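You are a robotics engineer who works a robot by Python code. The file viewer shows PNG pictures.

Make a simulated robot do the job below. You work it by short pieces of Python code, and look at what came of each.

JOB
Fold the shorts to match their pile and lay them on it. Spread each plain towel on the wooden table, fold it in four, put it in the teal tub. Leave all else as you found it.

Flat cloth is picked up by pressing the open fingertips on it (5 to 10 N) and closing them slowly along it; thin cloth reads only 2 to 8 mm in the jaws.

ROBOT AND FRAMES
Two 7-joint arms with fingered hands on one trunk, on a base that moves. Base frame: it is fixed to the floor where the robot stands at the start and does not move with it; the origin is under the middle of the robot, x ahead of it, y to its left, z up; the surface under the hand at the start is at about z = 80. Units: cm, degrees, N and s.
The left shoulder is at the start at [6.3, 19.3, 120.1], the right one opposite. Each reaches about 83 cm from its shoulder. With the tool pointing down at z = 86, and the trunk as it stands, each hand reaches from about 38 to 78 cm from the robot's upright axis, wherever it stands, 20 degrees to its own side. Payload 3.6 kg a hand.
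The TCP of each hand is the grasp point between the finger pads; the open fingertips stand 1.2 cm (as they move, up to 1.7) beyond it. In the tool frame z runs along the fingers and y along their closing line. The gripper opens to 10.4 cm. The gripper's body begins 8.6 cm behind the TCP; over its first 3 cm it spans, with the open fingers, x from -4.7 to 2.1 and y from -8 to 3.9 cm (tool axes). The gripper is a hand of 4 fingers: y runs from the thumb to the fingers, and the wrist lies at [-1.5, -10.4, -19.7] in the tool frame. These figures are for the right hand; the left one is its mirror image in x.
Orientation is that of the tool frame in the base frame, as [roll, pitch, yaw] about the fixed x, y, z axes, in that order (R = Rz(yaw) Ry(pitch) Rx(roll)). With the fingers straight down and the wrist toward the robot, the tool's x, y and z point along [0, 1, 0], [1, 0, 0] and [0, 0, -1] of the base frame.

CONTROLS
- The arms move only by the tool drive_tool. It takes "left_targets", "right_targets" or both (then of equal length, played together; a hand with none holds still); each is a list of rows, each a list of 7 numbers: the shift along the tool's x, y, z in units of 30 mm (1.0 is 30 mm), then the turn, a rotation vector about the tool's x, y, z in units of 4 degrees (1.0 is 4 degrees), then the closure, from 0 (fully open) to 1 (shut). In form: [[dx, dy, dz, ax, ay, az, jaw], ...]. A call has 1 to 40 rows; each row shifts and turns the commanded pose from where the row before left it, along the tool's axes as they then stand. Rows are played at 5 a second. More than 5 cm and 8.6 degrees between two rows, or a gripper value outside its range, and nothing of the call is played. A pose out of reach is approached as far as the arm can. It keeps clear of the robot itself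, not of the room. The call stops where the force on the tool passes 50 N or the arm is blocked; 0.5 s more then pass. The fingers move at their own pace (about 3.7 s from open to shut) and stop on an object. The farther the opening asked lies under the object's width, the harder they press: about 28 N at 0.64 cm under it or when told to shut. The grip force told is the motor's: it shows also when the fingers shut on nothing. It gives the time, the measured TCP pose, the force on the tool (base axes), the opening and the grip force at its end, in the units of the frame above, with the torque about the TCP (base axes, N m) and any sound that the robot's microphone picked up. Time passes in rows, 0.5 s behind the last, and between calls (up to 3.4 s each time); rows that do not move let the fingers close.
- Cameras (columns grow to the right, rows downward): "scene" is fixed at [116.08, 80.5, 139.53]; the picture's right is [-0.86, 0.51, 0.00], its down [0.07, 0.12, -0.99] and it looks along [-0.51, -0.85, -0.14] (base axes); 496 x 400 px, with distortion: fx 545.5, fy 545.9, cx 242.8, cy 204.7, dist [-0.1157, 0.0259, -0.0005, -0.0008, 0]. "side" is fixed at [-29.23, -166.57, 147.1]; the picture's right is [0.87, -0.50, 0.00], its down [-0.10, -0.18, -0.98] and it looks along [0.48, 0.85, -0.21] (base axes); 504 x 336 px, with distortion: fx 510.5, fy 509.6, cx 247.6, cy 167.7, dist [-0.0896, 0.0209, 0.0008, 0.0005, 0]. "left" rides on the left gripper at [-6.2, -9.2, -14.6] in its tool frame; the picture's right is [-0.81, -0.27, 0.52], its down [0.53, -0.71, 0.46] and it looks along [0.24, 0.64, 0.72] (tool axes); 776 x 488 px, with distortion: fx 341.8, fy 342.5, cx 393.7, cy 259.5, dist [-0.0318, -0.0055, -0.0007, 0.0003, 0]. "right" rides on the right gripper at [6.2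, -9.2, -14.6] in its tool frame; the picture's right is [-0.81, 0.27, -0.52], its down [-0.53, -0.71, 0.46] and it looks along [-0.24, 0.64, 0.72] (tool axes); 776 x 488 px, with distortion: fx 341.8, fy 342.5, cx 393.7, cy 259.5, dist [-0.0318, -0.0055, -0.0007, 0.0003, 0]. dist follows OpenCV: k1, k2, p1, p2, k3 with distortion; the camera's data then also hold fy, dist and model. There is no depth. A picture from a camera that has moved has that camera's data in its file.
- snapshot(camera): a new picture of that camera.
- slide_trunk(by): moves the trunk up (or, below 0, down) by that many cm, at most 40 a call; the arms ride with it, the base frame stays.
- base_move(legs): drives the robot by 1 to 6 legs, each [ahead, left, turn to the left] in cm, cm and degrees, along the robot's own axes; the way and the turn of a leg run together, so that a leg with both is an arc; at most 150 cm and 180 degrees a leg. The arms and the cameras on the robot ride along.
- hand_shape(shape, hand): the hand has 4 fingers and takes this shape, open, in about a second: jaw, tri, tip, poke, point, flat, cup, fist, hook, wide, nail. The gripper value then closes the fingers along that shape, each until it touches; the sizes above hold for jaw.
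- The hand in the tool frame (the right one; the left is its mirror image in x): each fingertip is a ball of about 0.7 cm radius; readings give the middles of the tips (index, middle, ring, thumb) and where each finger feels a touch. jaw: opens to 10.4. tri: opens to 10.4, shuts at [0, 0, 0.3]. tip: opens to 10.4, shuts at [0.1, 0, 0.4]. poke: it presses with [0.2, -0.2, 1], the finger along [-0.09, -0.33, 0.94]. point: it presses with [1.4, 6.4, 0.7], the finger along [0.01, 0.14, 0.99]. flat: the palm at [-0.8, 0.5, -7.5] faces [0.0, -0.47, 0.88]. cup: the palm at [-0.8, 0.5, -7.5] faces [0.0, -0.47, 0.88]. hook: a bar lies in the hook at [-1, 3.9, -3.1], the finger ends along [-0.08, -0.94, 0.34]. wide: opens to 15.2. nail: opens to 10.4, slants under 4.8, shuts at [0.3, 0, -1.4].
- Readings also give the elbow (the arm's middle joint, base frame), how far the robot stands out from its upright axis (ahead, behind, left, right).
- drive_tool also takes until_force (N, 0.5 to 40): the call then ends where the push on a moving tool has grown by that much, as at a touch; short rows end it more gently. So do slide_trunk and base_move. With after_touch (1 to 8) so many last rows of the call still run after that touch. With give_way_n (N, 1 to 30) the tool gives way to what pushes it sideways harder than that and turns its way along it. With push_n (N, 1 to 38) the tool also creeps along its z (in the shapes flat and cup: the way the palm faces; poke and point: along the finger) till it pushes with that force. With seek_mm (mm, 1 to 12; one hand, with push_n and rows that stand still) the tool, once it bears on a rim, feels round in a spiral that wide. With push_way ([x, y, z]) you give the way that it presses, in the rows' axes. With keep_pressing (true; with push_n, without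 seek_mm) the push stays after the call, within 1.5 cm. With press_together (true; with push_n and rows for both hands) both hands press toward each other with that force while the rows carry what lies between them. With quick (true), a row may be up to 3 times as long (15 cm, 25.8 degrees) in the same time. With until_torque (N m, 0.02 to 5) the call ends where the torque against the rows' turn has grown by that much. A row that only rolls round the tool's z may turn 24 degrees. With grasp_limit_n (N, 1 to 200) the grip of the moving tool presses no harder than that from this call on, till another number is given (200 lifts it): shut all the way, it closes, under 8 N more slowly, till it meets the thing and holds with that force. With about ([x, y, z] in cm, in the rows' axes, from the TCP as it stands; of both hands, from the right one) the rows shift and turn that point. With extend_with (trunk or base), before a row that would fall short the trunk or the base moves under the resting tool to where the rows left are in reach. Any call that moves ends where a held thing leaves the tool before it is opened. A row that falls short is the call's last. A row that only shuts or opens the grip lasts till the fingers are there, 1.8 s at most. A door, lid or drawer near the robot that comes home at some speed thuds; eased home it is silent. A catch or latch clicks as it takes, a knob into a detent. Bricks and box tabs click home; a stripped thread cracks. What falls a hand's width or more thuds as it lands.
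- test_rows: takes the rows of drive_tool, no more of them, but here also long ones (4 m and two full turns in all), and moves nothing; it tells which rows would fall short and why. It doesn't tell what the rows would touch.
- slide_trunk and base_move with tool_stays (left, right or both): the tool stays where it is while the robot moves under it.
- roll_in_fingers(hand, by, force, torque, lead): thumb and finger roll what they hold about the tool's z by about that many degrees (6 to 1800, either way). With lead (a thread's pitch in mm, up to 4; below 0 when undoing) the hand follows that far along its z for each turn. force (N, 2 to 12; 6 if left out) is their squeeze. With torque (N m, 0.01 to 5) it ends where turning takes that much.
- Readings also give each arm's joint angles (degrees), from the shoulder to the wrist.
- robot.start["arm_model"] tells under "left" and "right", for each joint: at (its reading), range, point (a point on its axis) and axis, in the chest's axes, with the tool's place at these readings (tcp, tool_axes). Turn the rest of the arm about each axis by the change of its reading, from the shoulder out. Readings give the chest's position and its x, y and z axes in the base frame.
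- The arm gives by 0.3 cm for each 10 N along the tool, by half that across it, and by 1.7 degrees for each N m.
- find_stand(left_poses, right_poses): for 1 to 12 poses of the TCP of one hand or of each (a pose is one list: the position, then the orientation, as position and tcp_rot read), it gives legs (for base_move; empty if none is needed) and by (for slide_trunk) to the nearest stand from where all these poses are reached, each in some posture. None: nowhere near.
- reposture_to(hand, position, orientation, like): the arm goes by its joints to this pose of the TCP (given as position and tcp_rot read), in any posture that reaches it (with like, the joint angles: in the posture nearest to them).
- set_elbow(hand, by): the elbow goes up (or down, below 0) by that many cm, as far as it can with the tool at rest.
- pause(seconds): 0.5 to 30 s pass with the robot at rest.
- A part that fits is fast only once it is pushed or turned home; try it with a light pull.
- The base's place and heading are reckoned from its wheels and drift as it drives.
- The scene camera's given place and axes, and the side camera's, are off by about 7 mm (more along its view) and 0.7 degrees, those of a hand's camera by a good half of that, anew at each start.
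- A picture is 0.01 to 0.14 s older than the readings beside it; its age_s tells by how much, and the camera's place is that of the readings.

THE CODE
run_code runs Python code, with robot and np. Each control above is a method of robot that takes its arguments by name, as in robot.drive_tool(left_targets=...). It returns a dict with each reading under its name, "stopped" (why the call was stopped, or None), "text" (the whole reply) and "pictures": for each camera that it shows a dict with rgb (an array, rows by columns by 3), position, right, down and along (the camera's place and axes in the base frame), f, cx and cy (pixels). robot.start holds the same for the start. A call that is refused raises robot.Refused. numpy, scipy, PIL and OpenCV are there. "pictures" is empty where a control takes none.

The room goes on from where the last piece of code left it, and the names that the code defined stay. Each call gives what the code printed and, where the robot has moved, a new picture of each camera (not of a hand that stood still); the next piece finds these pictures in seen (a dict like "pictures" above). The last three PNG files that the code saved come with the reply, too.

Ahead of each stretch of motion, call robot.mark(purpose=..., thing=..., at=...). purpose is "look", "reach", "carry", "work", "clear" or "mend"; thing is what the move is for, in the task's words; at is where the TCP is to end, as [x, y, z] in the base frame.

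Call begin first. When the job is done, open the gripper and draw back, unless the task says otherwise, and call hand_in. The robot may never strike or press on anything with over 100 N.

Request:
begin()

```text
The code runs in /workdir/runs/start0.
t: 0.0
left_position: [42.08, -0.35, 146.44]
left_tcp_rot: [-179.9, 0.1, 90.1]
left_ft_force: [0.0, 0.0, 0.0]
left_torque: [0.0, 0.0, 0.0]
left_width: 10.37
left_gripper_force: 0.1
left_shape: jaw
left_fingertips: [[-0.54, 5.86, 0.28], [1.14, 5.86, 0.48], [2.84, 5.97, -0.02], [-0.02, -5.91, 0.26]]
left_joint angles: [168.7, 6.9, -73.6, 56.4, -85.8, 114.1, -127.1]
left_elbow: [24.3, 20.2, 145.7]
right_position: [33.07, -33.69, 144.75]
right_tcp_rot: [180.0, 0.0, 90.0]
right_ft_force: [0.0, 0.0, 0.0]
right_torque: [0.0, 0.0, 0.0]
right_width: 10.37
right_gripper_force: 0.0
right_shape: jaw
right_fingertips: [[0.63, 5.77, 0.32], [-1.12, 5.89, 0.36], [-2.84, 5.86, 0.04], [0.06, -5.96, 0.13]]
right_joint angles: [32.1, 130.2, 45.5, 79.4, 122.7, -102.7, 18.7]
right_elbow: [5.7, -41.7, 141.9]
trunk travel left (down, up): [-43.2, 10.4]
robot x, y, heading: [0.04, 0.3, 0.2]
stands out: [50.0, 26.0, 28.0, 49.0]
chest position: [4.48, 0.0, 120.93]
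chest axes: [[0.9042, 0.0, -0.427], [0.0, 1.0, 0.0], [0.427, 0.0, 0.9042]]
at 0 s; pictures: scene, right, left, side
```

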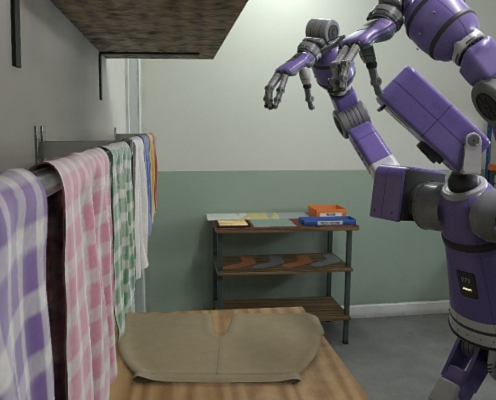

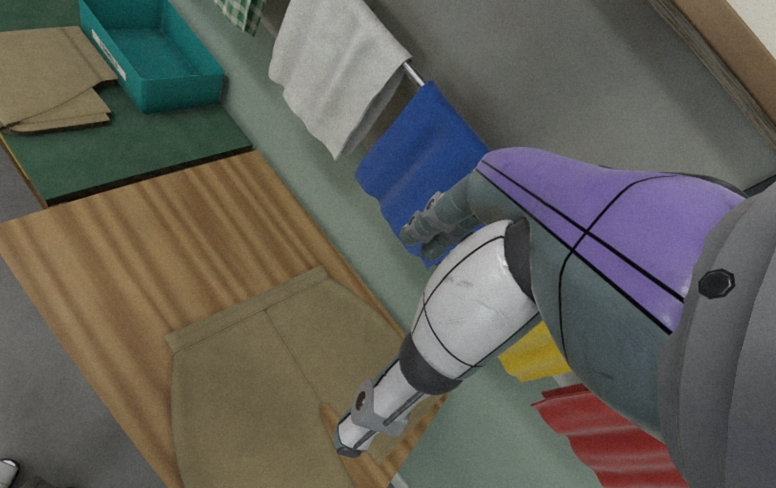

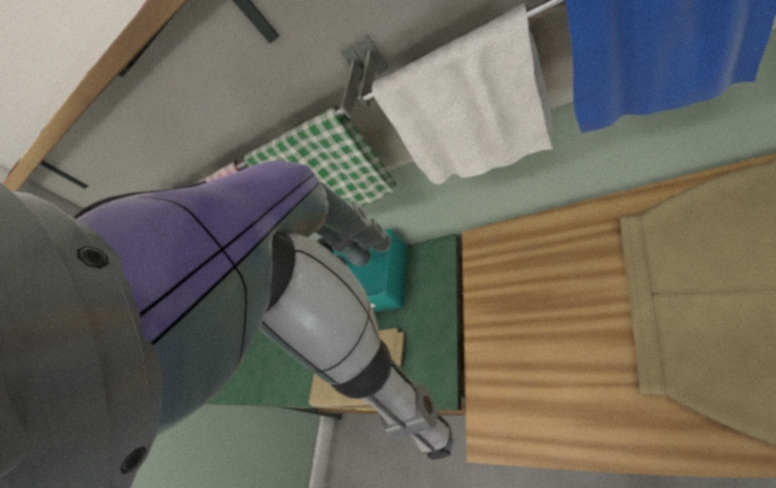

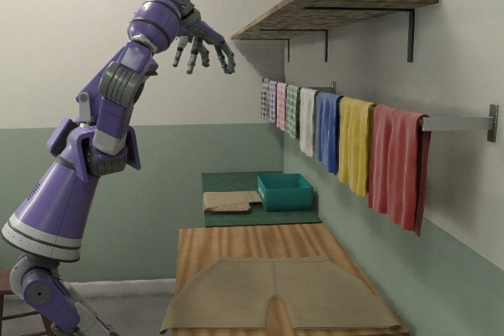

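```python
import numpy as np, cv2, os, json
from PIL import Image
print(robot.start.keys())
P0=robot.start['pictures']
for k,v in P0.items():
    print(k,{a:(b if a!='rgb' else b.shape) for a,b in v.items()})
print(robot.start['arm_model'])
print(os.getcwd(), os.listdir('.'))
def save(img,name,s=1,crop=None):
    im=Image.fromarray(np.asarray(img).astype(np.uint8))
    if crop: im=im.crop(crop)
    if s!=1: im=im.resize((int(im.width*s),int(im.height*s)),Image.BICUBIC)
    im.save(name)
save(P0['side']['rgb'],'a.png',3)
save(P0['scene']['rgb'],'b.png',3)
save(P0['right']['rgb'],'c.png',2)
```

```text
dict_keys(['stopped', 'text', 't', 'left_position', 'left_tcp_rot', 'left_ft_force', 'left_torque', 'left_width', 'left_gripper_force', 'left_shape', 'left_fingertips', 'left_joint angles', 'left_elbow', 'right_position', 'right_tcp_rot', 'right_ft_force', 'right_torque', 'right_width', 'right_gripper_force', 'right_shape', 'right_fingertips', 'right_joint angles', 'right_elbow', 'trunk travel left (down, up)', 'robot x, y, heading', 'stands out', 'chest position', 'chest axes', 'pictures', 'arm_model'])
scene {'position': array([116.08,  80.5 , 139.53]), 'right': array([-0.8576,  0.5143,  0.    ]), 'down': array([ 0.0717,  0.1195, -0.9902]), 'along': array([-0.5092, -0.8493, -0.1394]), 'f': 545.5, 'cx': 242.8, 'cy': 204.7, 'fy': 545.9, 'dist': array([-0.1157,  0.0259, -0.0005, -0.0008,  0.    ]), 'model': 'radial', 'age_s': 0.132, 'rgb': (400, 496, 3)}
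right {'position': array([ 23.89, -27.42, 159.33]), 'right': array([ 0.2755, -0.8103,  0.5172]), 'down': array([-0.7123, -0.5334, -0.4563]), 'along': array([ 0.6456, -0.2427, -0.7241]), 'f': 341.8, 'cx': 393.7, 'cy': 259.5, 'fy': 342.5, 'dist': array([-0.0318, -0.0055, -0.0007,  0.0003,  0.    ]), 'model': 'radial', 'age_s': 0.102, 'rgb': (488, 776, 3)}
left {'position': array([ 32.96,  -6.6 , 161.25]), 'right': array([-0.2722, -0.8122, -0.516 ]), 'down': array([-0.7156,  0.5294, -0.4558]), 'along': array([ 0.6434,  0.2452, -0.7252]), 'f': 341.8, 'cx': 393.7, 'cy': 259.5, 'fy': 342.5, 'dist': array([-0.0318, -0.0055, -0.0007,  0.0003,  0.    ]), 'model': 'radial', 'age_s': 0.104, 'rgb': (488, 776, 3)}
side {'position': array([ -29.23, -166.57,  147.1 ]), 'right': array([ 0.8685, -0.4956,  0.    ]), 'down': array([-0.1031, -0.1807, -0.9781]), 'along': array([ 0.4848,  0.8495, -0.208 ]), 'f': 510.5, 'cx': 247.6, 'cy': 167.7, 'fy': 509.6, 'dist': array([-0.0896,  0.0209,  0.0008,  0.0005,  0.    ]), 'model': 'radial', 'age_s': 0.115, 'rgb': (336, 504, 3)}
{'left': {'at': [168.67, 6.92, -73.63, 56.41, -85.83, 114.1, -127.12], 'range': [[-66.0, 170.0], [-23.0, 147.0], [-147.0, 147.0], [2.0, 144.0], [-164.0, 164.0], [-115.0, 115.0], [-172.0, 172.0]], 'point': [[2.0, 12.46, 0.0], [2.0, 19.26, 0.0], [3.82, 20.39, 9.11], [7.34, 20.24, 30.86], [7.27, 15.38, 39.21], [5.25, 1.14, 52.51], [10.11, 1.15, 49.95]], 'axis': [[0.0, -1.0, 0.0], [-0.9805, 0.0, 0.1964], [-0.195, -0.1205, -0.9734], [0.9474, -0.2798, -0.1552], [0.1034, 0.7267, -0.6791], [0.3709, 0.6054, 0.7042], [-0.8847, -0.0004, 0.4662]], 'slides': [False, False, False, False, False, False, False], 'tcp': [23.1, -0.36, 39.12], 'tool_axes': [[-0.0014, 1.0, -0.002], [0.9047, 0.0022, 0.426], [0.426, -0.0012, -0.9047]]}, 'right':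 {'at': [32.13, 130.2, 45.51, 79.41, 122.67, -102.68, 18.72], 'range': [[-66.0, 170.0], [-23.0, 147.0], [-147.0, 147.0], [2.0, 144.0], [-164.0, 164.0], [-115.0, 115.0], [-172.0, 172.0]], 'point': [[2.0, -12.46, 0.0], [2.0, -19.26, 0.0], [-1.21, -26.41, 5.12], [-7.82, -41.75, 19.48], [-6.8, -41.31, 29.09], [-2.19, -35.2, 47.11], [2.68, -35.2, 44.56]], 'axis': [[0.0, -1.0, 0.0], [-0.8469, 0.0, -0.5318], [-0.3432, -0.7638, 0.5466], [-0.8888, 0.4523, 0.0739], [0.2354, 0.3121, 0.9204], [0.1488, -0.9474, 0.2833], [0.8853, 0.0, -0.4649]], 'slides': [False, False, False, False, False, False, False], 'tcp': [15.68, -33.69, 33.74], 'tool_axes': [[0.0004, 1.0, 0.0009], [0.9041, -0.0008, 0.4273], [0.4273, 0.0006, -0.9041]]}}
/workdir/runs/start0 ['now.json', '.link', '.new', '.mark', '.shown', 'printed.txt', 'pics']
at 0 s; pictures: a.png, b.png, c.png
```

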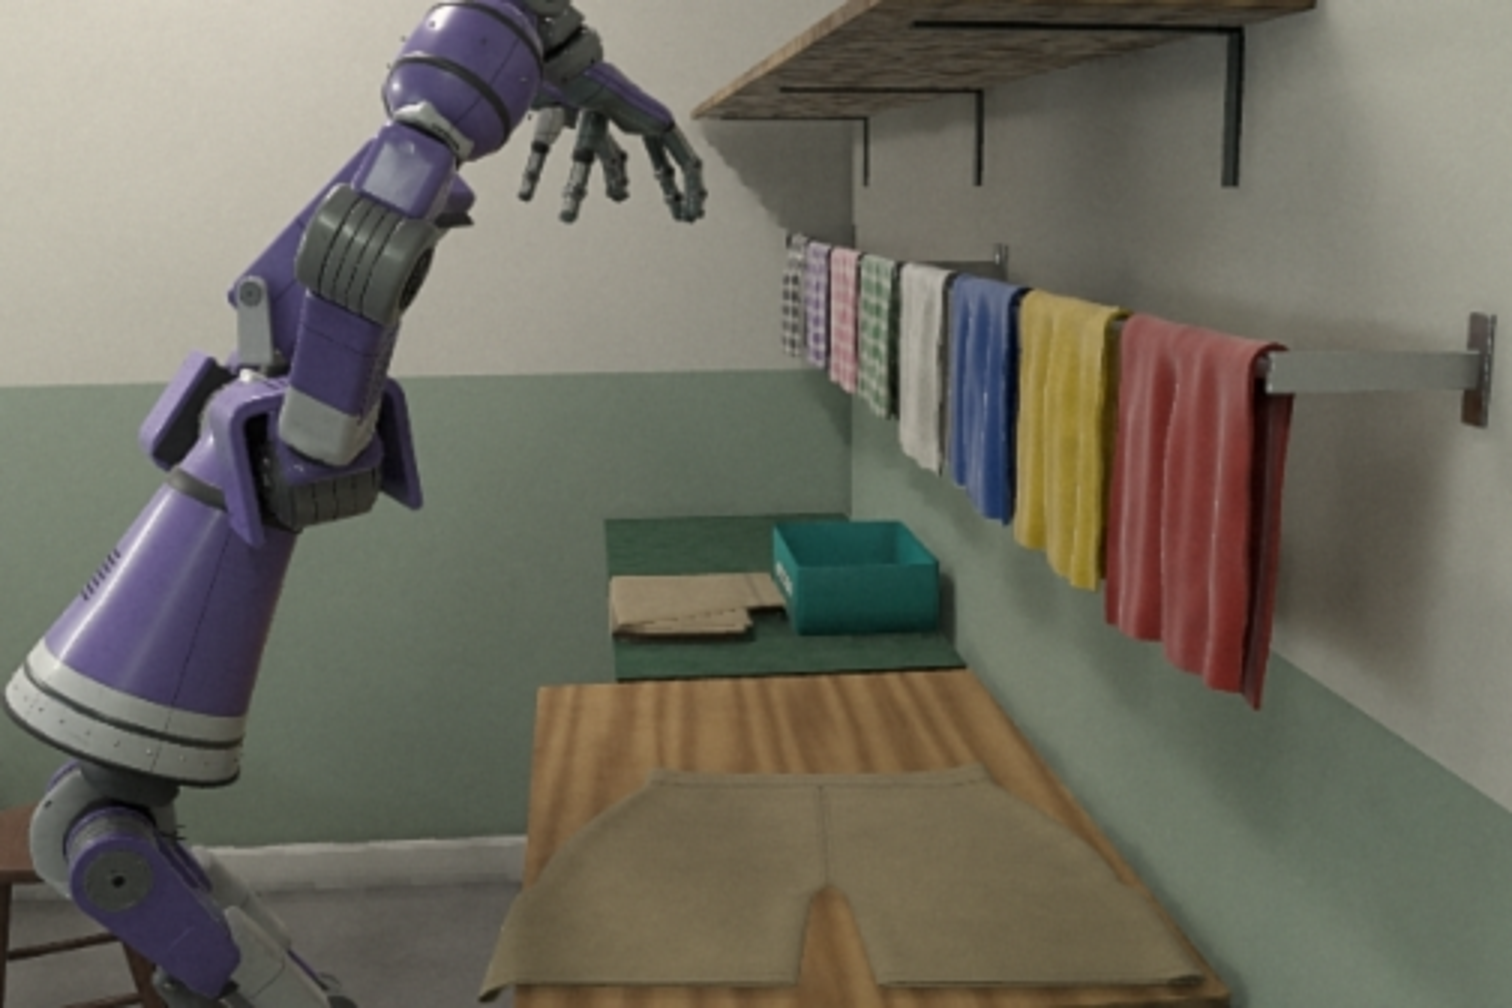

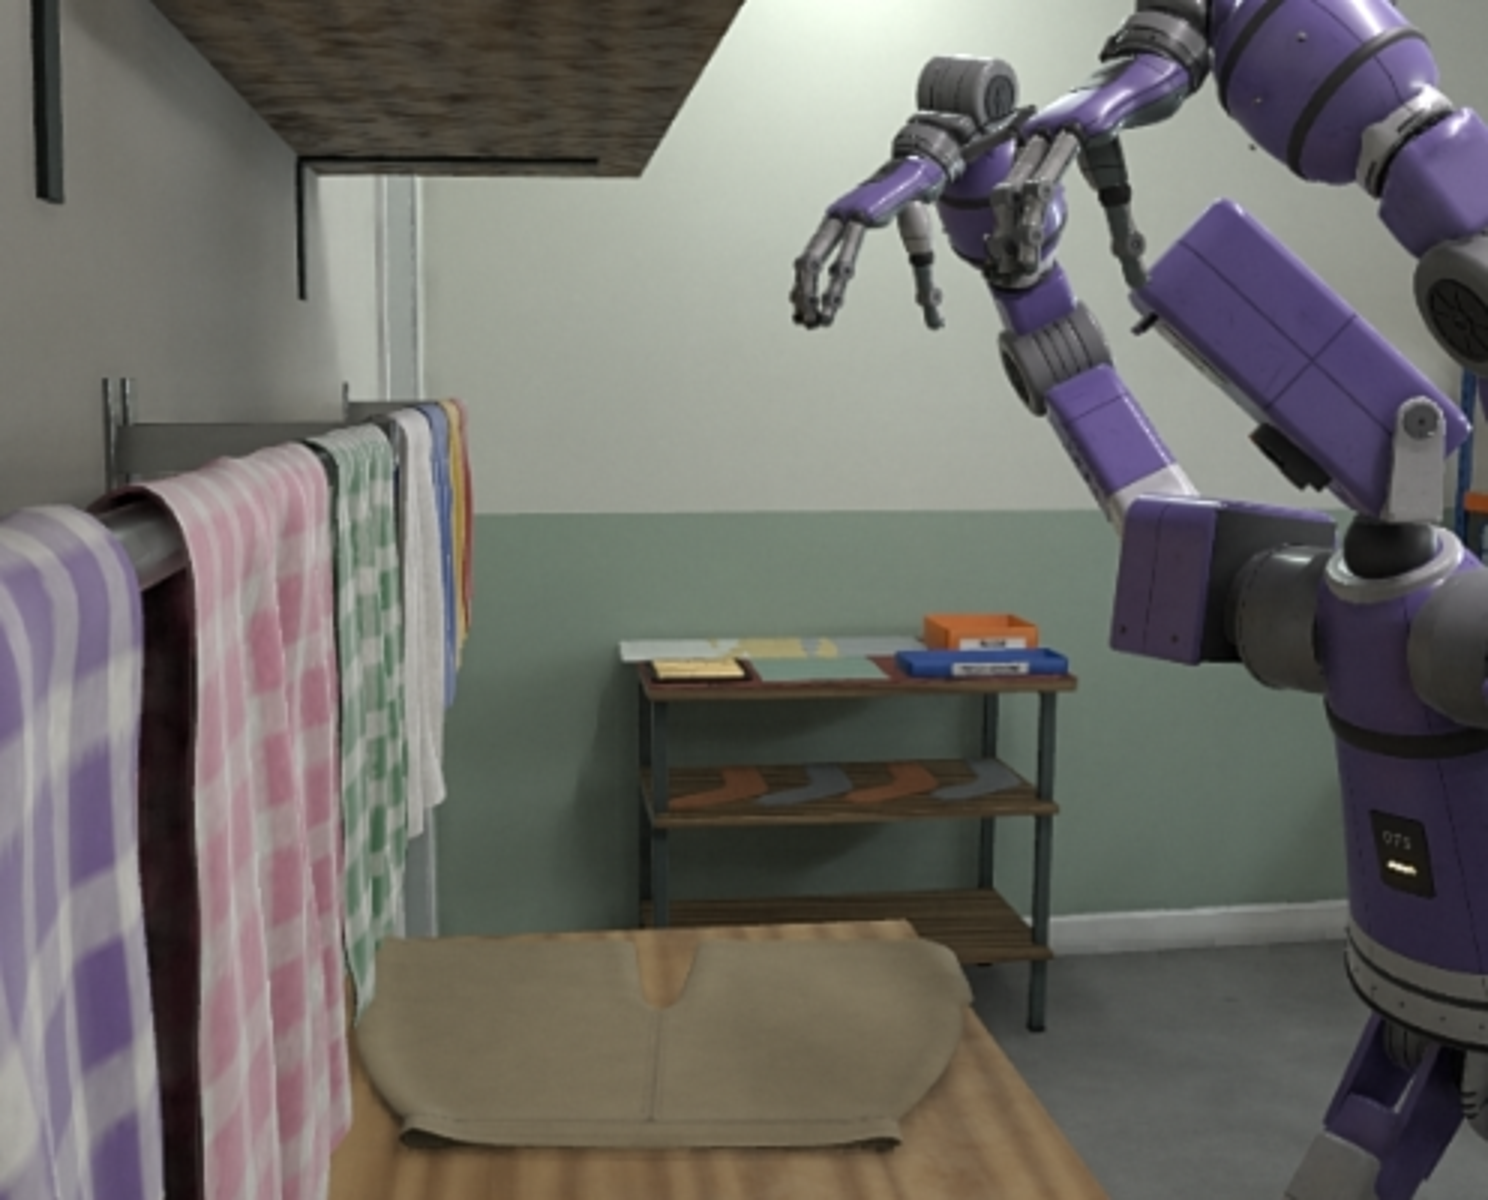

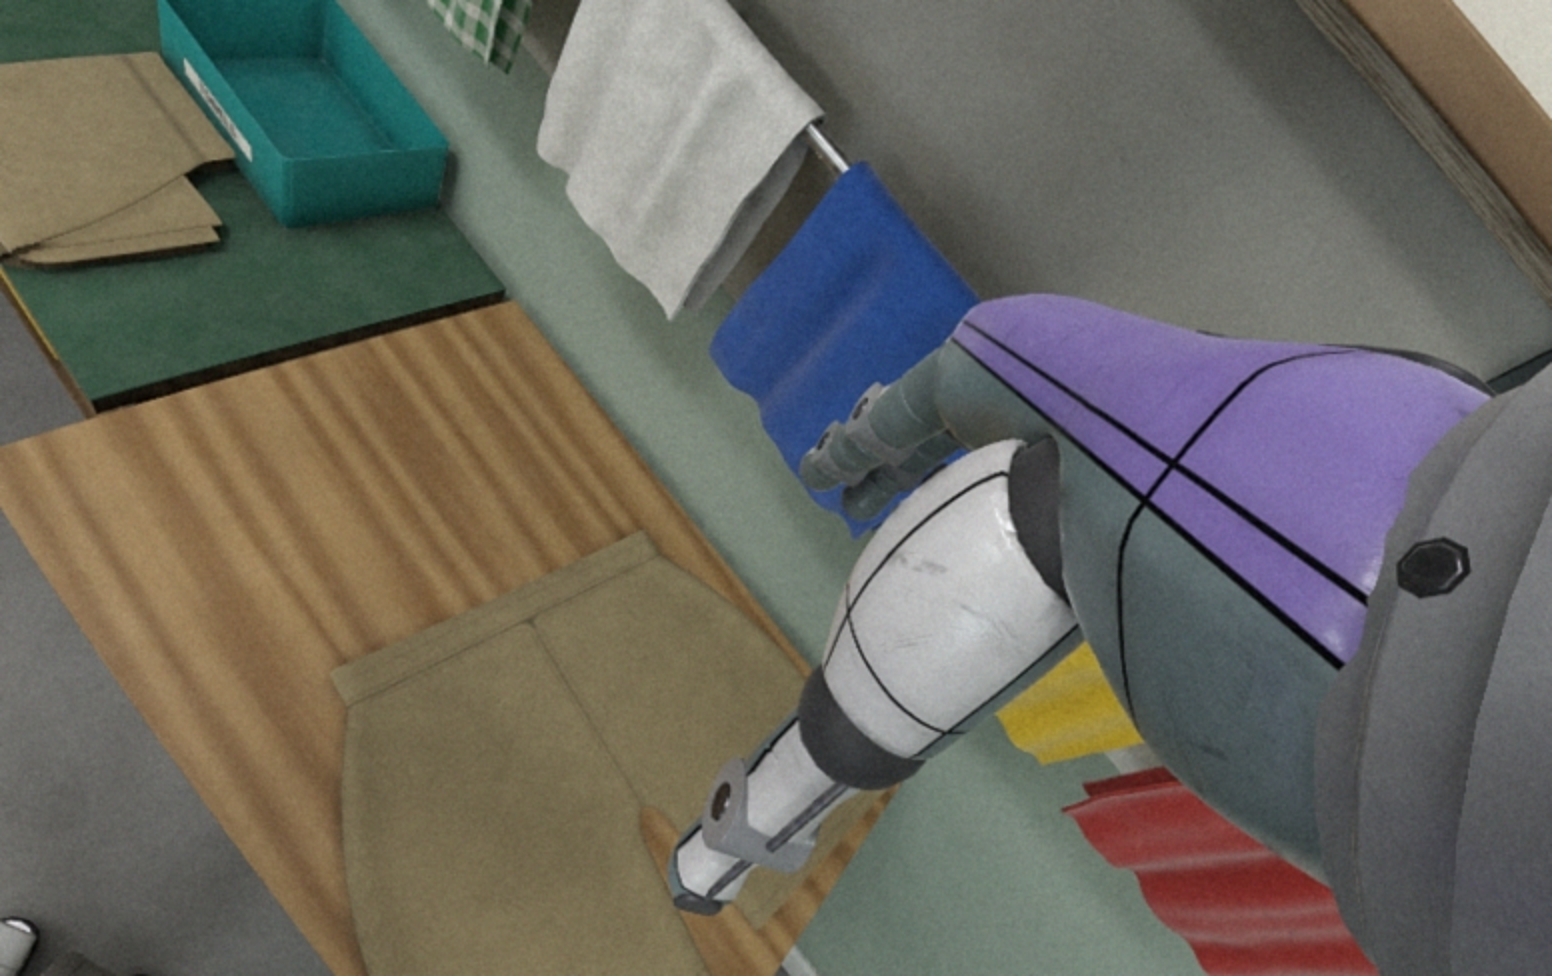

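```python
from scipy.spatial.transform import Rotation as Rot
def Kd(c): return np.array([[c['f'],0,c['cx']],[0,c.get('fy',c['f']),c['cy']],[0,0,1.]]), np.array(c['dist'],float)
def camR(c): return np.array([c['right'],c['down'],c['along']],float)
def ray(c,uv):
    K,d=Kd(c)
    p=cv2.undistortPointsIter(np.array([[uv]],float),K,d,None,None,(cv2.TERM_CRITERIA_COUNT|cv2.TERM_CRITERIA_EPS,50,1e-9))[0,0]
    v=camR(c).T@np.array([p[0],p[1],1]); return np.array(c['position'],float),v/np.linalg.norm(v)
def onz(c,uv,z=80):
    o,v=ray(c,uv); return o+v*(z-o[2])/v[2]
def onx(c,uv,x):
    o,v=ray(c,uv); return o+v*(x-o[0])/v[0]
def proj(c,P):
    P=np.atleast_2d(np.array(P,float)); q=(P-c['position'])@camR(c).T
    x=q[:,0]/q[:,2]; y=q[:,1]/q[:,2]; K,d=Kd(c); r2=x*x+y*y
    rad=1+d[0]*r2+d[1]*r2*r2
    xd=x*rad+2*d[2]*x*y+d[3]*(r2+2*x*x); yd=y*rad+d[2]*(r2+2*y*y)+2*d[3]*x*y
    uv=np.stack([K[0,0]*xd+K[0,2],K[1,1]*yd+K[1,2]],1)
    uv[(q[:,2]<=0)|(r2>3.2)]=-1e4
    return uv
def tri(*obs):
    A=np.zeros((3,3));b=np.zeros(3);rs=[]
    for c,uv in obs:
        o,v=ray(c,uv);M=np.eye(3)-np.outer(v,v);A+=M;b+=M@o;rs.append((o,M))
    p=np.linalg.solve(A,b)
    return p.round(1),[round(float(np.linalg.norm(M@(p-o))),2) for o,M in rs]
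def topview(c,z,xr,yr,s=10,grid=10,name=None):
    # image: up=+x, left=+y
    xs=np.arange(xr[1],xr[0],-1/s); ys=np.arange(yr[1],yr[0],-1/s)
    X,Y=np.meshgrid(xs,ys,indexing='ij')
    uv=proj(c,np.stack([X.ravel(),Y.ravel(),np.full(X.size,z)],1)).reshape(X.shape+(2,)).astype(np.float32)
    im=cv2.remap(np.ascontiguousarray(c['rgb']),uv[...,0],uv[...,1],cv2.INTER_CUBIC)
    if grid:
        ov=im.copy()
        for x in np.arange(np.ceil(xr[0]/grid)*grid,xr[1],grid):
            r=int(round((xr[1]-x)*s)); cv2.line(ov,(0,r),(im.shape[1],r),(255,255,255),1)
        for y in np.arange(np.ceil(yr[0]/grid)*grid,yr[1],grid):
            cc=int(round((yr[1]-y)*s)); cv2.line(ov,(cc,0),(cc,im.shape[0]),(255,255,255),1)
        im=cv2.addWeighted(im,0.75,ov,0.25,0)
        for x in np.arange(np.ceil(xr[0]/grid)*grid,xr[1],grid):
            r=int(round((xr[1]-x)*s)); cv2.putText(im,'%d'%x,(2,r-2),0,0.45,(255,255,0),1,cv2.LINE_AA)
        for y in np.arange(np.ceil(yr[0]/grid)*grid,yr[1],grid):
            cc=int(round((yr[1]-y)*s)); cv2.putText(im,'%d'%y,(cc+2,12),0,0.45,(255,255,0),1,cv2.LINE_AA)
    if name: Image.fromarray(im).save(name)
    return im
S,Sc,L,Rr=P0['side'],P0['scene'],P0['left'],P0['right']
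print('table corner far-left',tri((S,(968/3,671/3)),(Rr,(516/2,301/2)),(L,(462,231))))
print('table near-left',tri((S,(539/3,687/3)),(L,(467,462))))
print('waist far',tri((S,(982/3,765/3)),(Rr,(642/2,531/2)),(L,(620,217)),(Sc,(400/3,1138/3))))
print('waist near',tri((S,(654/3,769/3)),(Rr,(331/2,671/2)),(L,(639,394)),(Sc,(901/3,1141/3))))
print('crotch',tri((S,(826/3,886/3)),(Rr,(645/2,803/2)),(Sc,(660/3,1008/3))))
print('green far',tri((S,(964/3,666/3)),(Rr,(505/2,290/2)),(L,(457,236))))
print('green near',tri((S,(616/3,679/3)),(Rr,(92/2,401/2)),(L,(458,409))))
topview(Rr,80,(20,110),(-80,110),8,name='a.png')
topview(L,80,(20,110),(-80,110),8,name='b.png')
topview(S,80,(20,110),(-80,110),8,name='c.png')
```

```text
table corner far-left (array([101.4,  -2.1,  78.7]), [0.21, 0.86, 0.7])
table near-left (array([45.2, 21.9, 78.5]), [0.72, 0.72])
waist far (array([ 77. , -35.4,  80.9]), [0.54, 0.73, 0.47, 0.31])
waist near (array([ 43.5, -15.4,  80.4]), [1.54, 0.62, 0.83, 0.8])
crotch (array([ 45.9, -50.6,  80.1]), [0.71, 0.55, 0.83])
green far (array([ 1.017e+02, -1.000e-01,  7.860e+01]), [0.49, 1.16, 1.28])
green near (array([56.1, 20.1, 78.6]), [0.68, 0.86, 0.84])
at 0 s; pictures: a.png, b.png, c.png
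```

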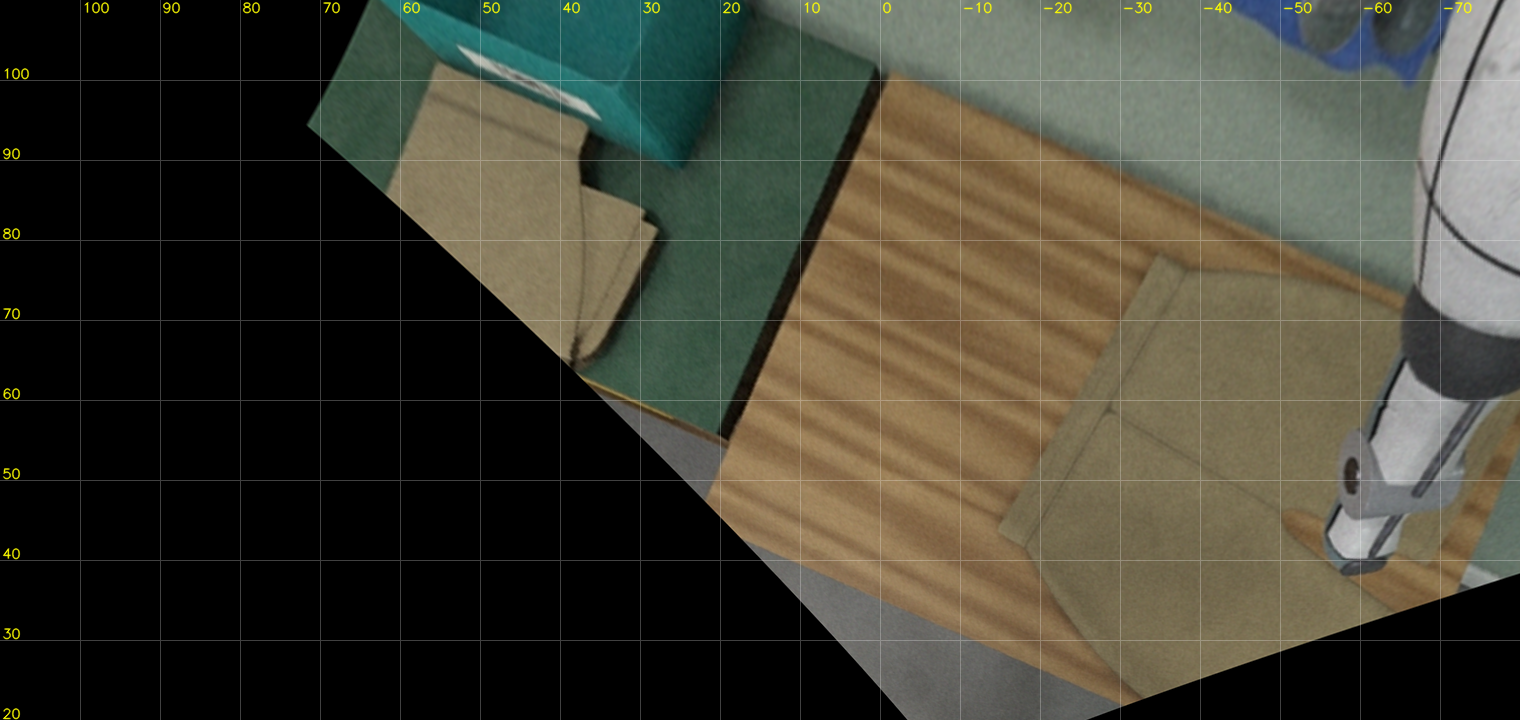

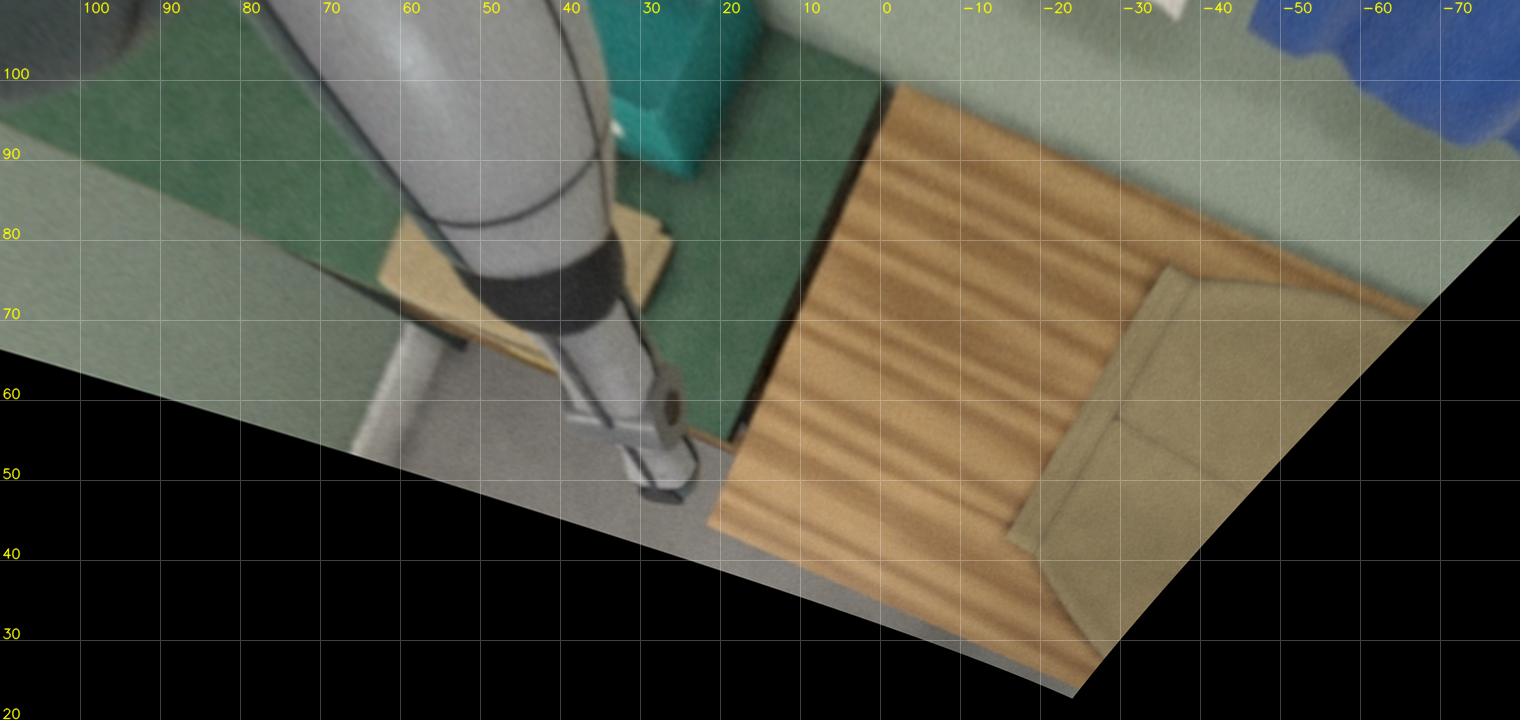

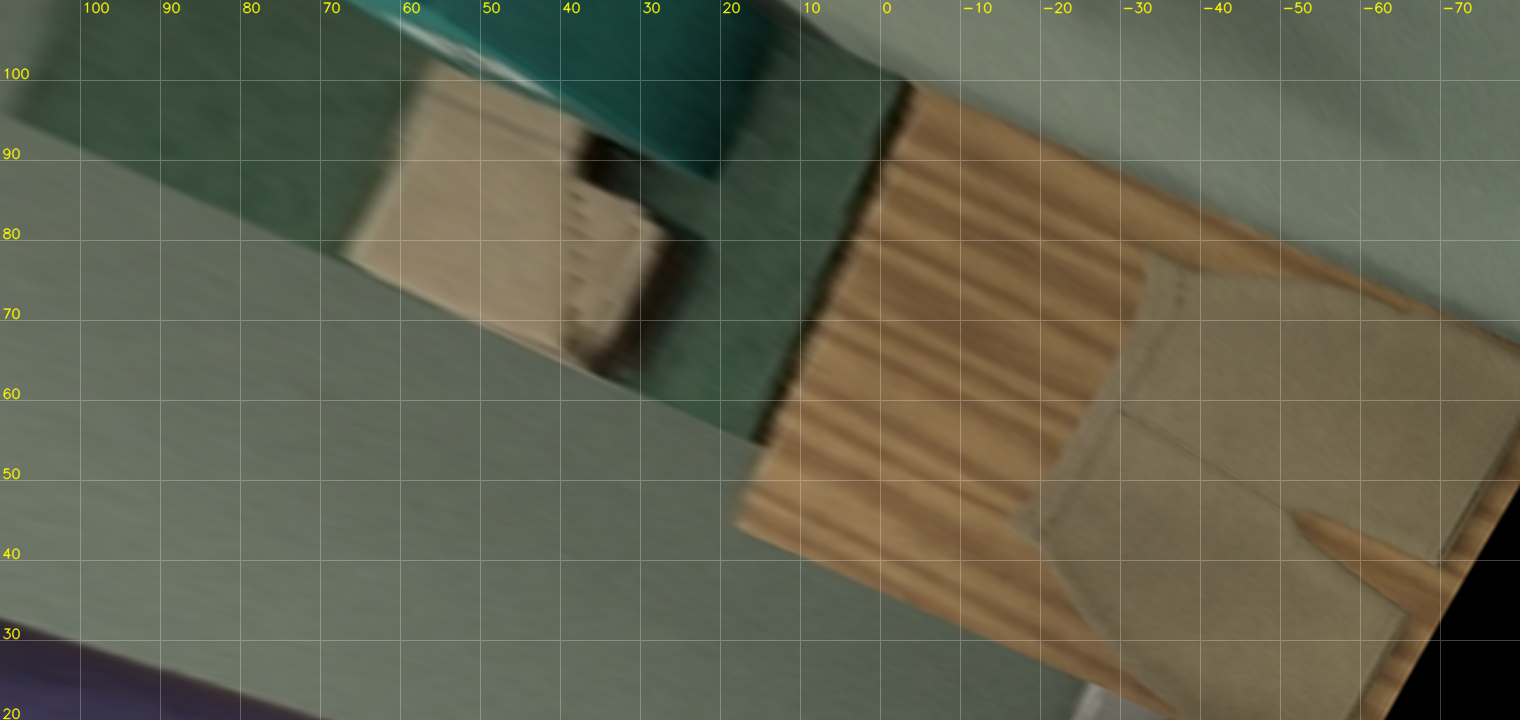

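```python
TH=np.radians(-23.2)
RT=np.array([[np.cos(TH),-np.sin(TH),0],[np.sin(TH),np.cos(TH),0],[0,0,1]])  # table->base
def T2B(p): return np.array(p,float)@RT.T
def B2T(p): return np.array(p,float)@RT
def camT(c):
    d=dict(c)
    for k in ['position','right','down','along']: d[k]=B2T(c[k])
    return d
St,Sct,Lt,Rt=[camT(c) for c in (S,Sc,L,Rr)]
ims=[topview(c,z,(20,100),(-70,110),8) for c,z in ((Rt,79.5),(Lt,79.5),(St,79.5),(Sct,79.5))]
save(np.vstack(ims[:2]),'a.png');save(np.vstack(ims[2:]),'b.png')
save(L['rgb'],'c.png',2)
```

```text
at 0 s; pictures: a.png, b.png, c.png
```

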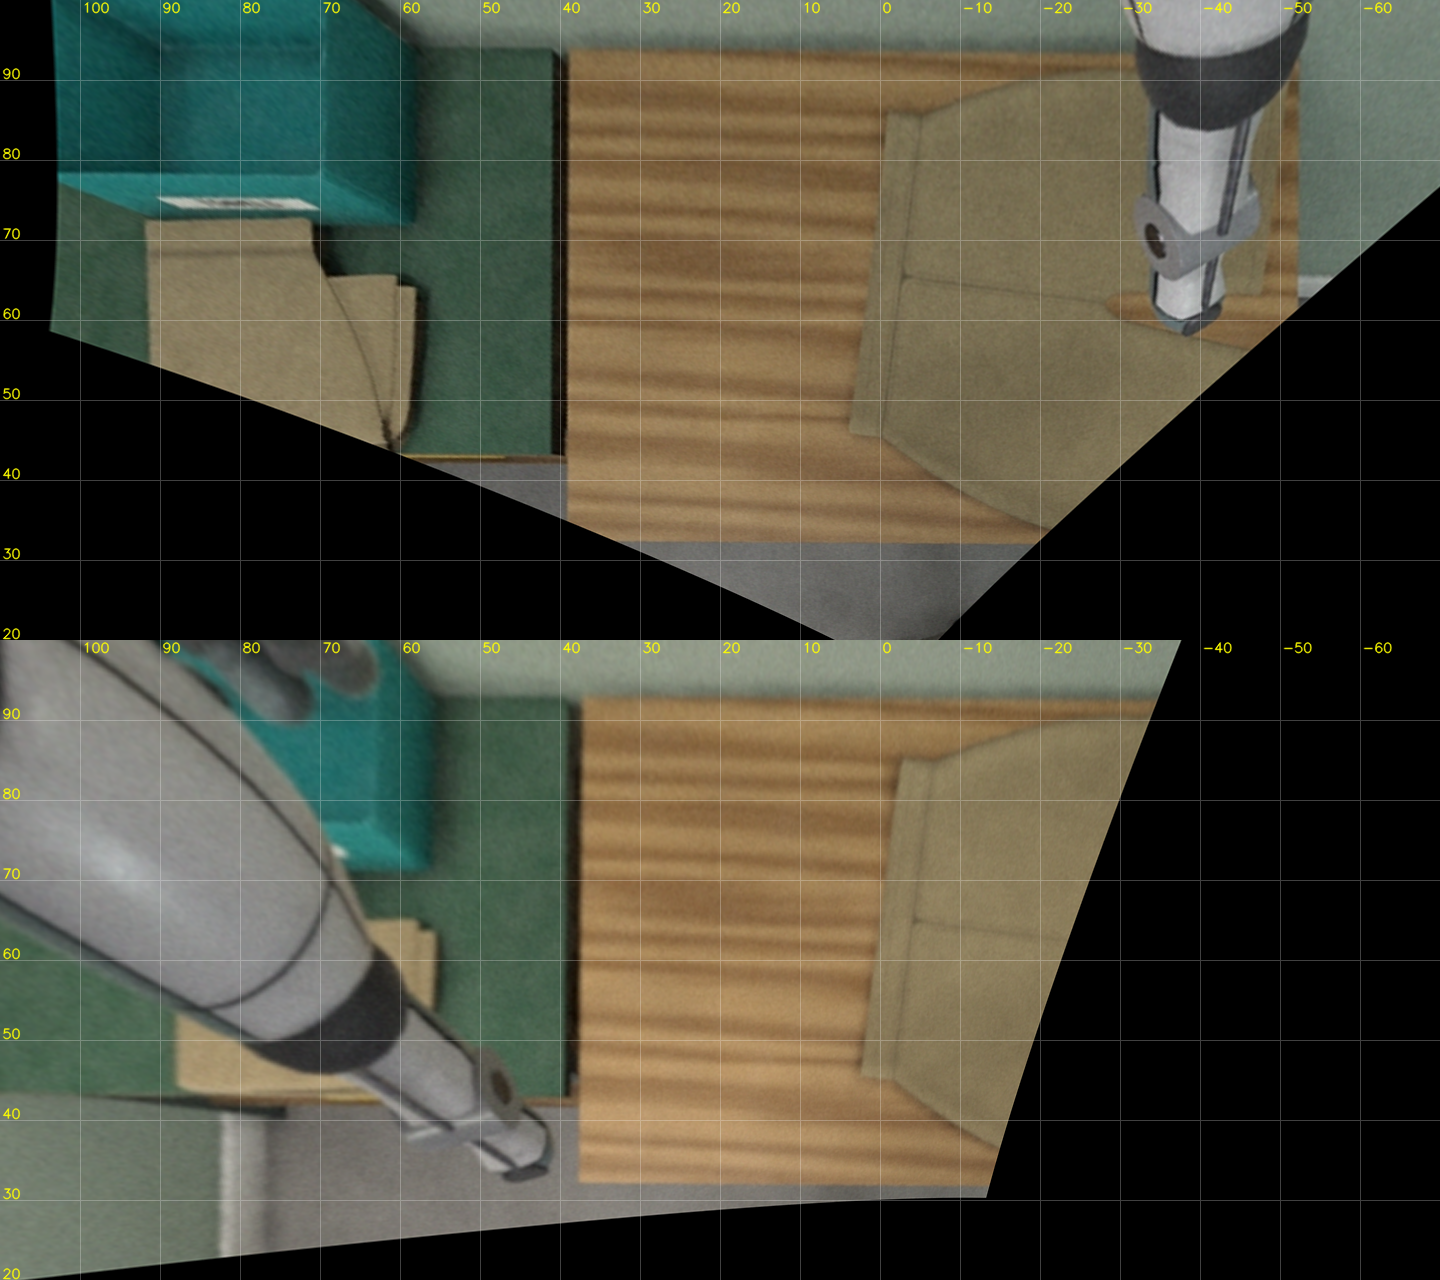

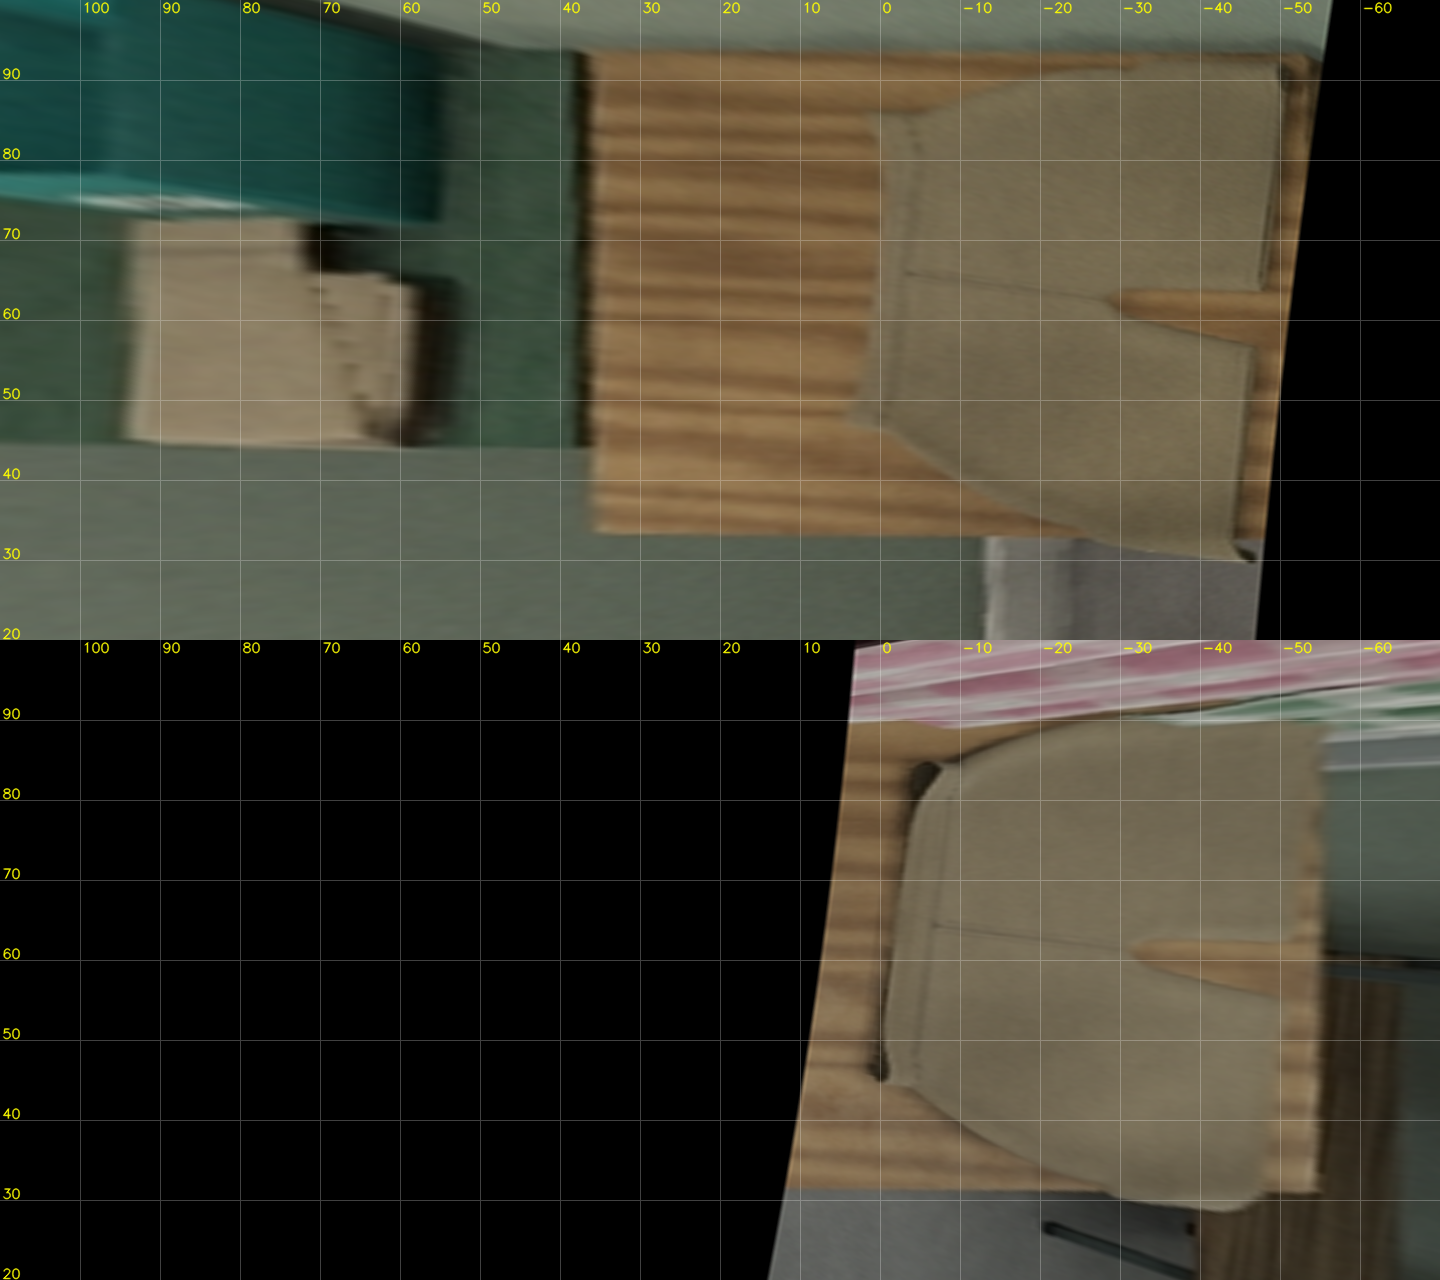

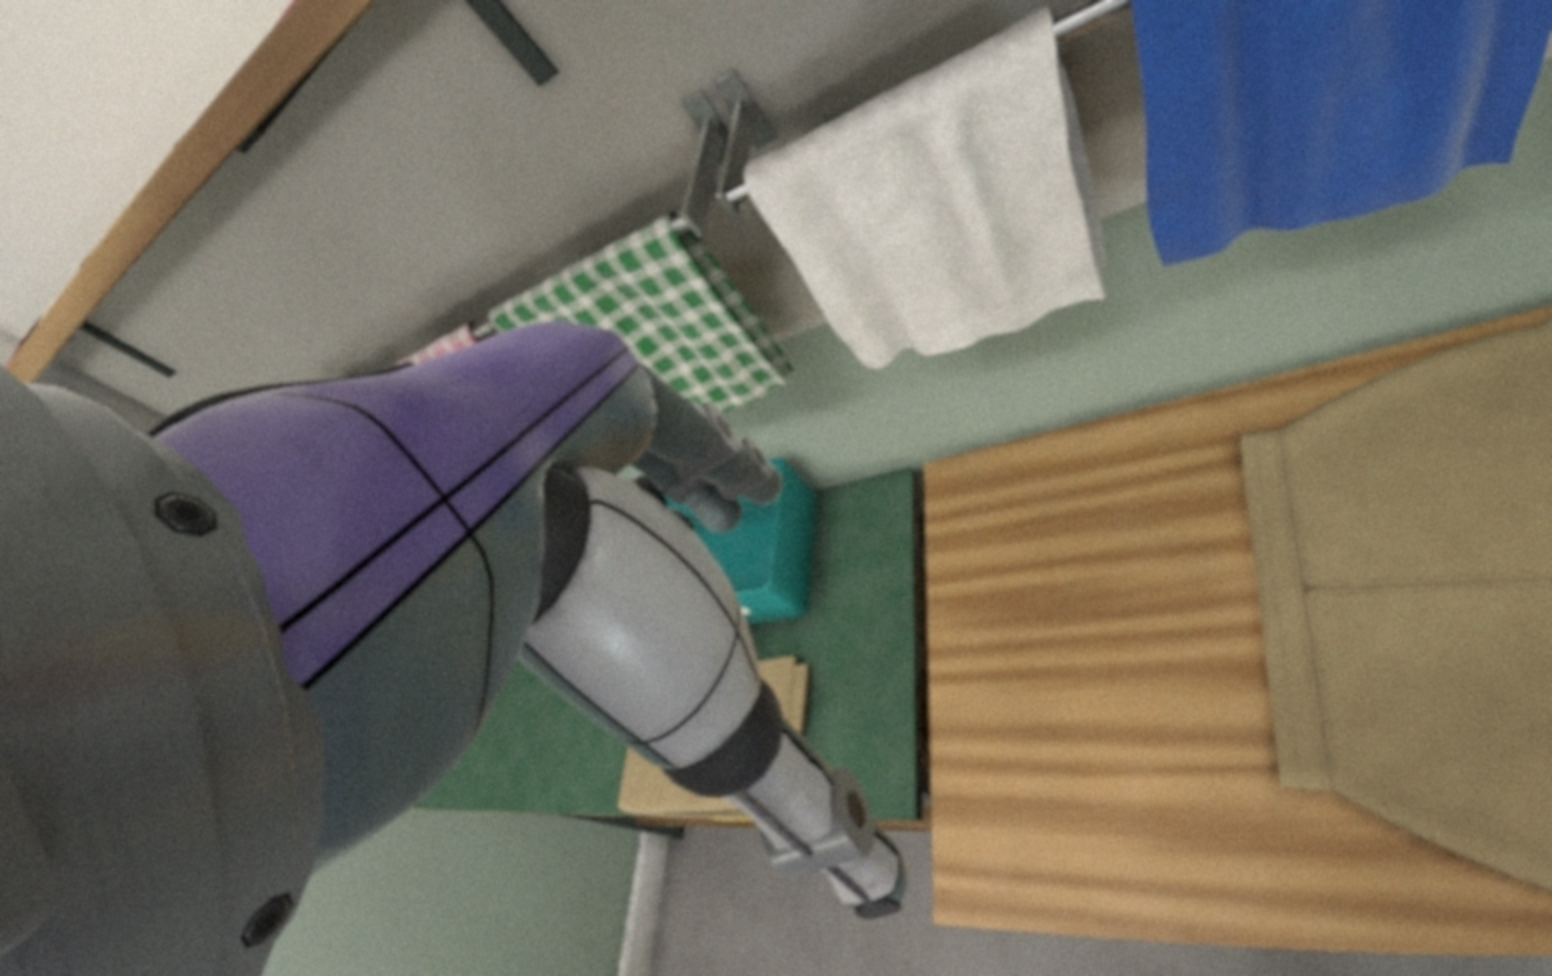

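```python
def t3(name,*o): print(name,*tri(*o))
t3('white top right',(Rt,(820/2,116/2)),(Lt,(1049/2,10/2)),(St,(950/3,270/3)))
t3('white bot right',(Rt,(671/2,319/2)),(Lt,(1103/2,297/2)),(St,(938/3,473/3)))
t3('white bot left',(Rt,(539/2,150/2)),(Lt,(870/2,366/2)),(St,(901/3,448/3)))
t3('white top left',(Lt,(746/2,170/2)),(St,(905/3,263/3)))
t3('blue bot left',(Rt,(710/2,351/2)),(Lt,(1164/2,265/2)),(St,(951/3,480/3)))
t3('blue bot right',(Rt,(855/2,537/2)),(Lt,(1510/2,162/2)),(St,(1005/3,522/3)))
t3('blue top left',(Rt,(862/2,162/2)),(St,(960/3,275/3)))
t3('yellow bot right',(Rt,(1043/2,764/2)),(St,(1093/3,589/3)))
t3('red bot left',(Rt,(1063/2,810/2)),(St,(1106/3,620/3)))
t3('green bot right',(Rt,(487/2,62/2)),(Lt,(785/2,383/2)),(St,(885/3,417/3)))
t3('tub near right top',(Rt,(286/2,157/2)),(Lt,(772/2,586/2)),(St,(797/3,566/3)))
t3('tub near right bot',(Rt,(285/2,226/2)),(Lt,(806/2,615/2)),(St,(798/3,633/3)))
t3('tub far right top',(Rt,(447/2,148/2)),(St,(937/3,562/3)))
t3('tub near left top',(Rt,(160/2,0/2)),(St,(773/3,524/3)))
t3('pile waist left',(Rt,(156/2,53/2)),(St,(768/3,573/3)))
t3('pile waist right',(Rt,(234/2,157/2)),(St,(784/3,605/3)))
t3('pile hem1',(Rt,(220/2,224/2)),(St,(749/3,620/3)),(Lt,(795/2,657/2)))
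t3('pile near left',(Lt,(619/2,806/2)),(St,(611/3,577/3)))
t3('shelf corner',(St,(692/3,115/3)),(Lt,(8/2,368/2)))
for n,uv in [('red bot right',(1236,690)),('red back bot right',(1258,708)),('red top right',(1275,345)),('red top left',(1135,315)),('yellow bot left',(1016,540)),('bracket',(1270,372))]:
    print(n,[onx(St,(uv[0]/3,uv[1]/3),x).round(1) for x in (79,81,83)])
print('wall mount',onx(St,(1480/3,370/3),95))
print('shelf front edge', [onx(St,(uv[0]/3,uv[1]/3),65).round(1) for uv in [(692,115),(870,0)]])
print('shelf end', [onx(Sct,(640/3,176/3),x).round(1) for x in (60,65,70)])
print(Sct['position'],St['position'])
save(Sc['rgb'],'a.png',8,(195,195,370,300))
save(S['rgb'],'b.png',10,(190,160,330,230))
save(Rr['rgb'],'c.png',6,(0,0,240,160))
```

```text
white top right [ 82.    6.8 137.3] [0.67, 0.43, 0.36]
white bot right [ 81.3   8.2 113.2] [0.71, 0.72, 0.3]
white bot left [ 82.3  30.9 112.8] [0.97, 0.59, 0.59]
white top left [ 81.9  29.3 136.8] [0.29, 0.29]
blue bot left [ 81.9   3.2 113.7] [0.89, 0.67, 0.36]
blue bot right [ 81.4 -19.8 113.5] [0.62, 0.72, 0.27]
blue top left [ 82.4   2.8 137.2] [0.57, 0.57]
yellow bot right [ 81.2 -47.5 114.1] [0.06, 0.06]
red bot left [ 80.6 -52.4 112.9] [0.03, 0.03]
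green bot right [ 81.7  39.8 115.4] [1.1, 0.74, 0.44]
tub near right top [71.9 56.8 90.1] [1.31, 1.1, 0.42]
tub near right bot [72.  57.4 79.1] [1.0, 1.02, 0.54]
tub far right top [94.2 58.6 89.3] [0.08, 0.08]
tub near left top [72.7 88.8 89. ] [0.23, 0.23]
pile waist left [72.3 91.1 79.8] [0.07, 0.07]
pile waist right [72.3 70.8 79.7] [0.02, 0.02]
pile hem1 [64.5 57.3 81.5] [0.89, 0.53, 0.84]
pile near left [44.6 85.8 81.2] [0.42, 0.42]
shelf corner [ 58.   67.8 159.1] [2.54, 2.54]
red bot right [array([ 79. , -79.7, 116.4]), array([ 81. , -75.5, 114.9]), array([ 83. , -71.3, 113.4])]
red back bot right [array([ 79. , -82.9, 116.4]), array([ 81. , -78.8, 114.8]), array([ 83. , -74.7, 113.3])]
red top right [array([ 79. , -81.7, 137.9]), array([ 81. , -77.5, 137.5]), array([ 83. , -73.4, 137. ])]
red top left [array([ 79. , -59.3, 137.7]), array([ 81. , -54.1, 137.2]), array([ 83. , -48.9, 136.7])]
yellow bot left [array([ 79. , -32.4, 114.7]), array([ 81. , -25.8, 113.1]), array([ 83. , -19.2, 111.5])]
bracket [array([ 79. , -81.2, 136.3]), array([ 81. , -77.1, 135.8]), array([ 83. , -73. , 135.2])]
wall mount [ 95.         -77.19428227 135.79493694]
shelf front edge [array([ 65. , 157.6, 160.2]), array([ 65. , -30.7, 162.4])]
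shelf end [array([ 60. , -61.9, 162.1]), array([ 65. ,  -1.3, 154.6]), array([ 70. ,  59.3, 147. ])]
[ 74.98090646 119.71917168 139.53      ] [  38.75257791 -164.61529548  147.1       ]
at 0 s; pictures: a.png, b.png, c.png
```

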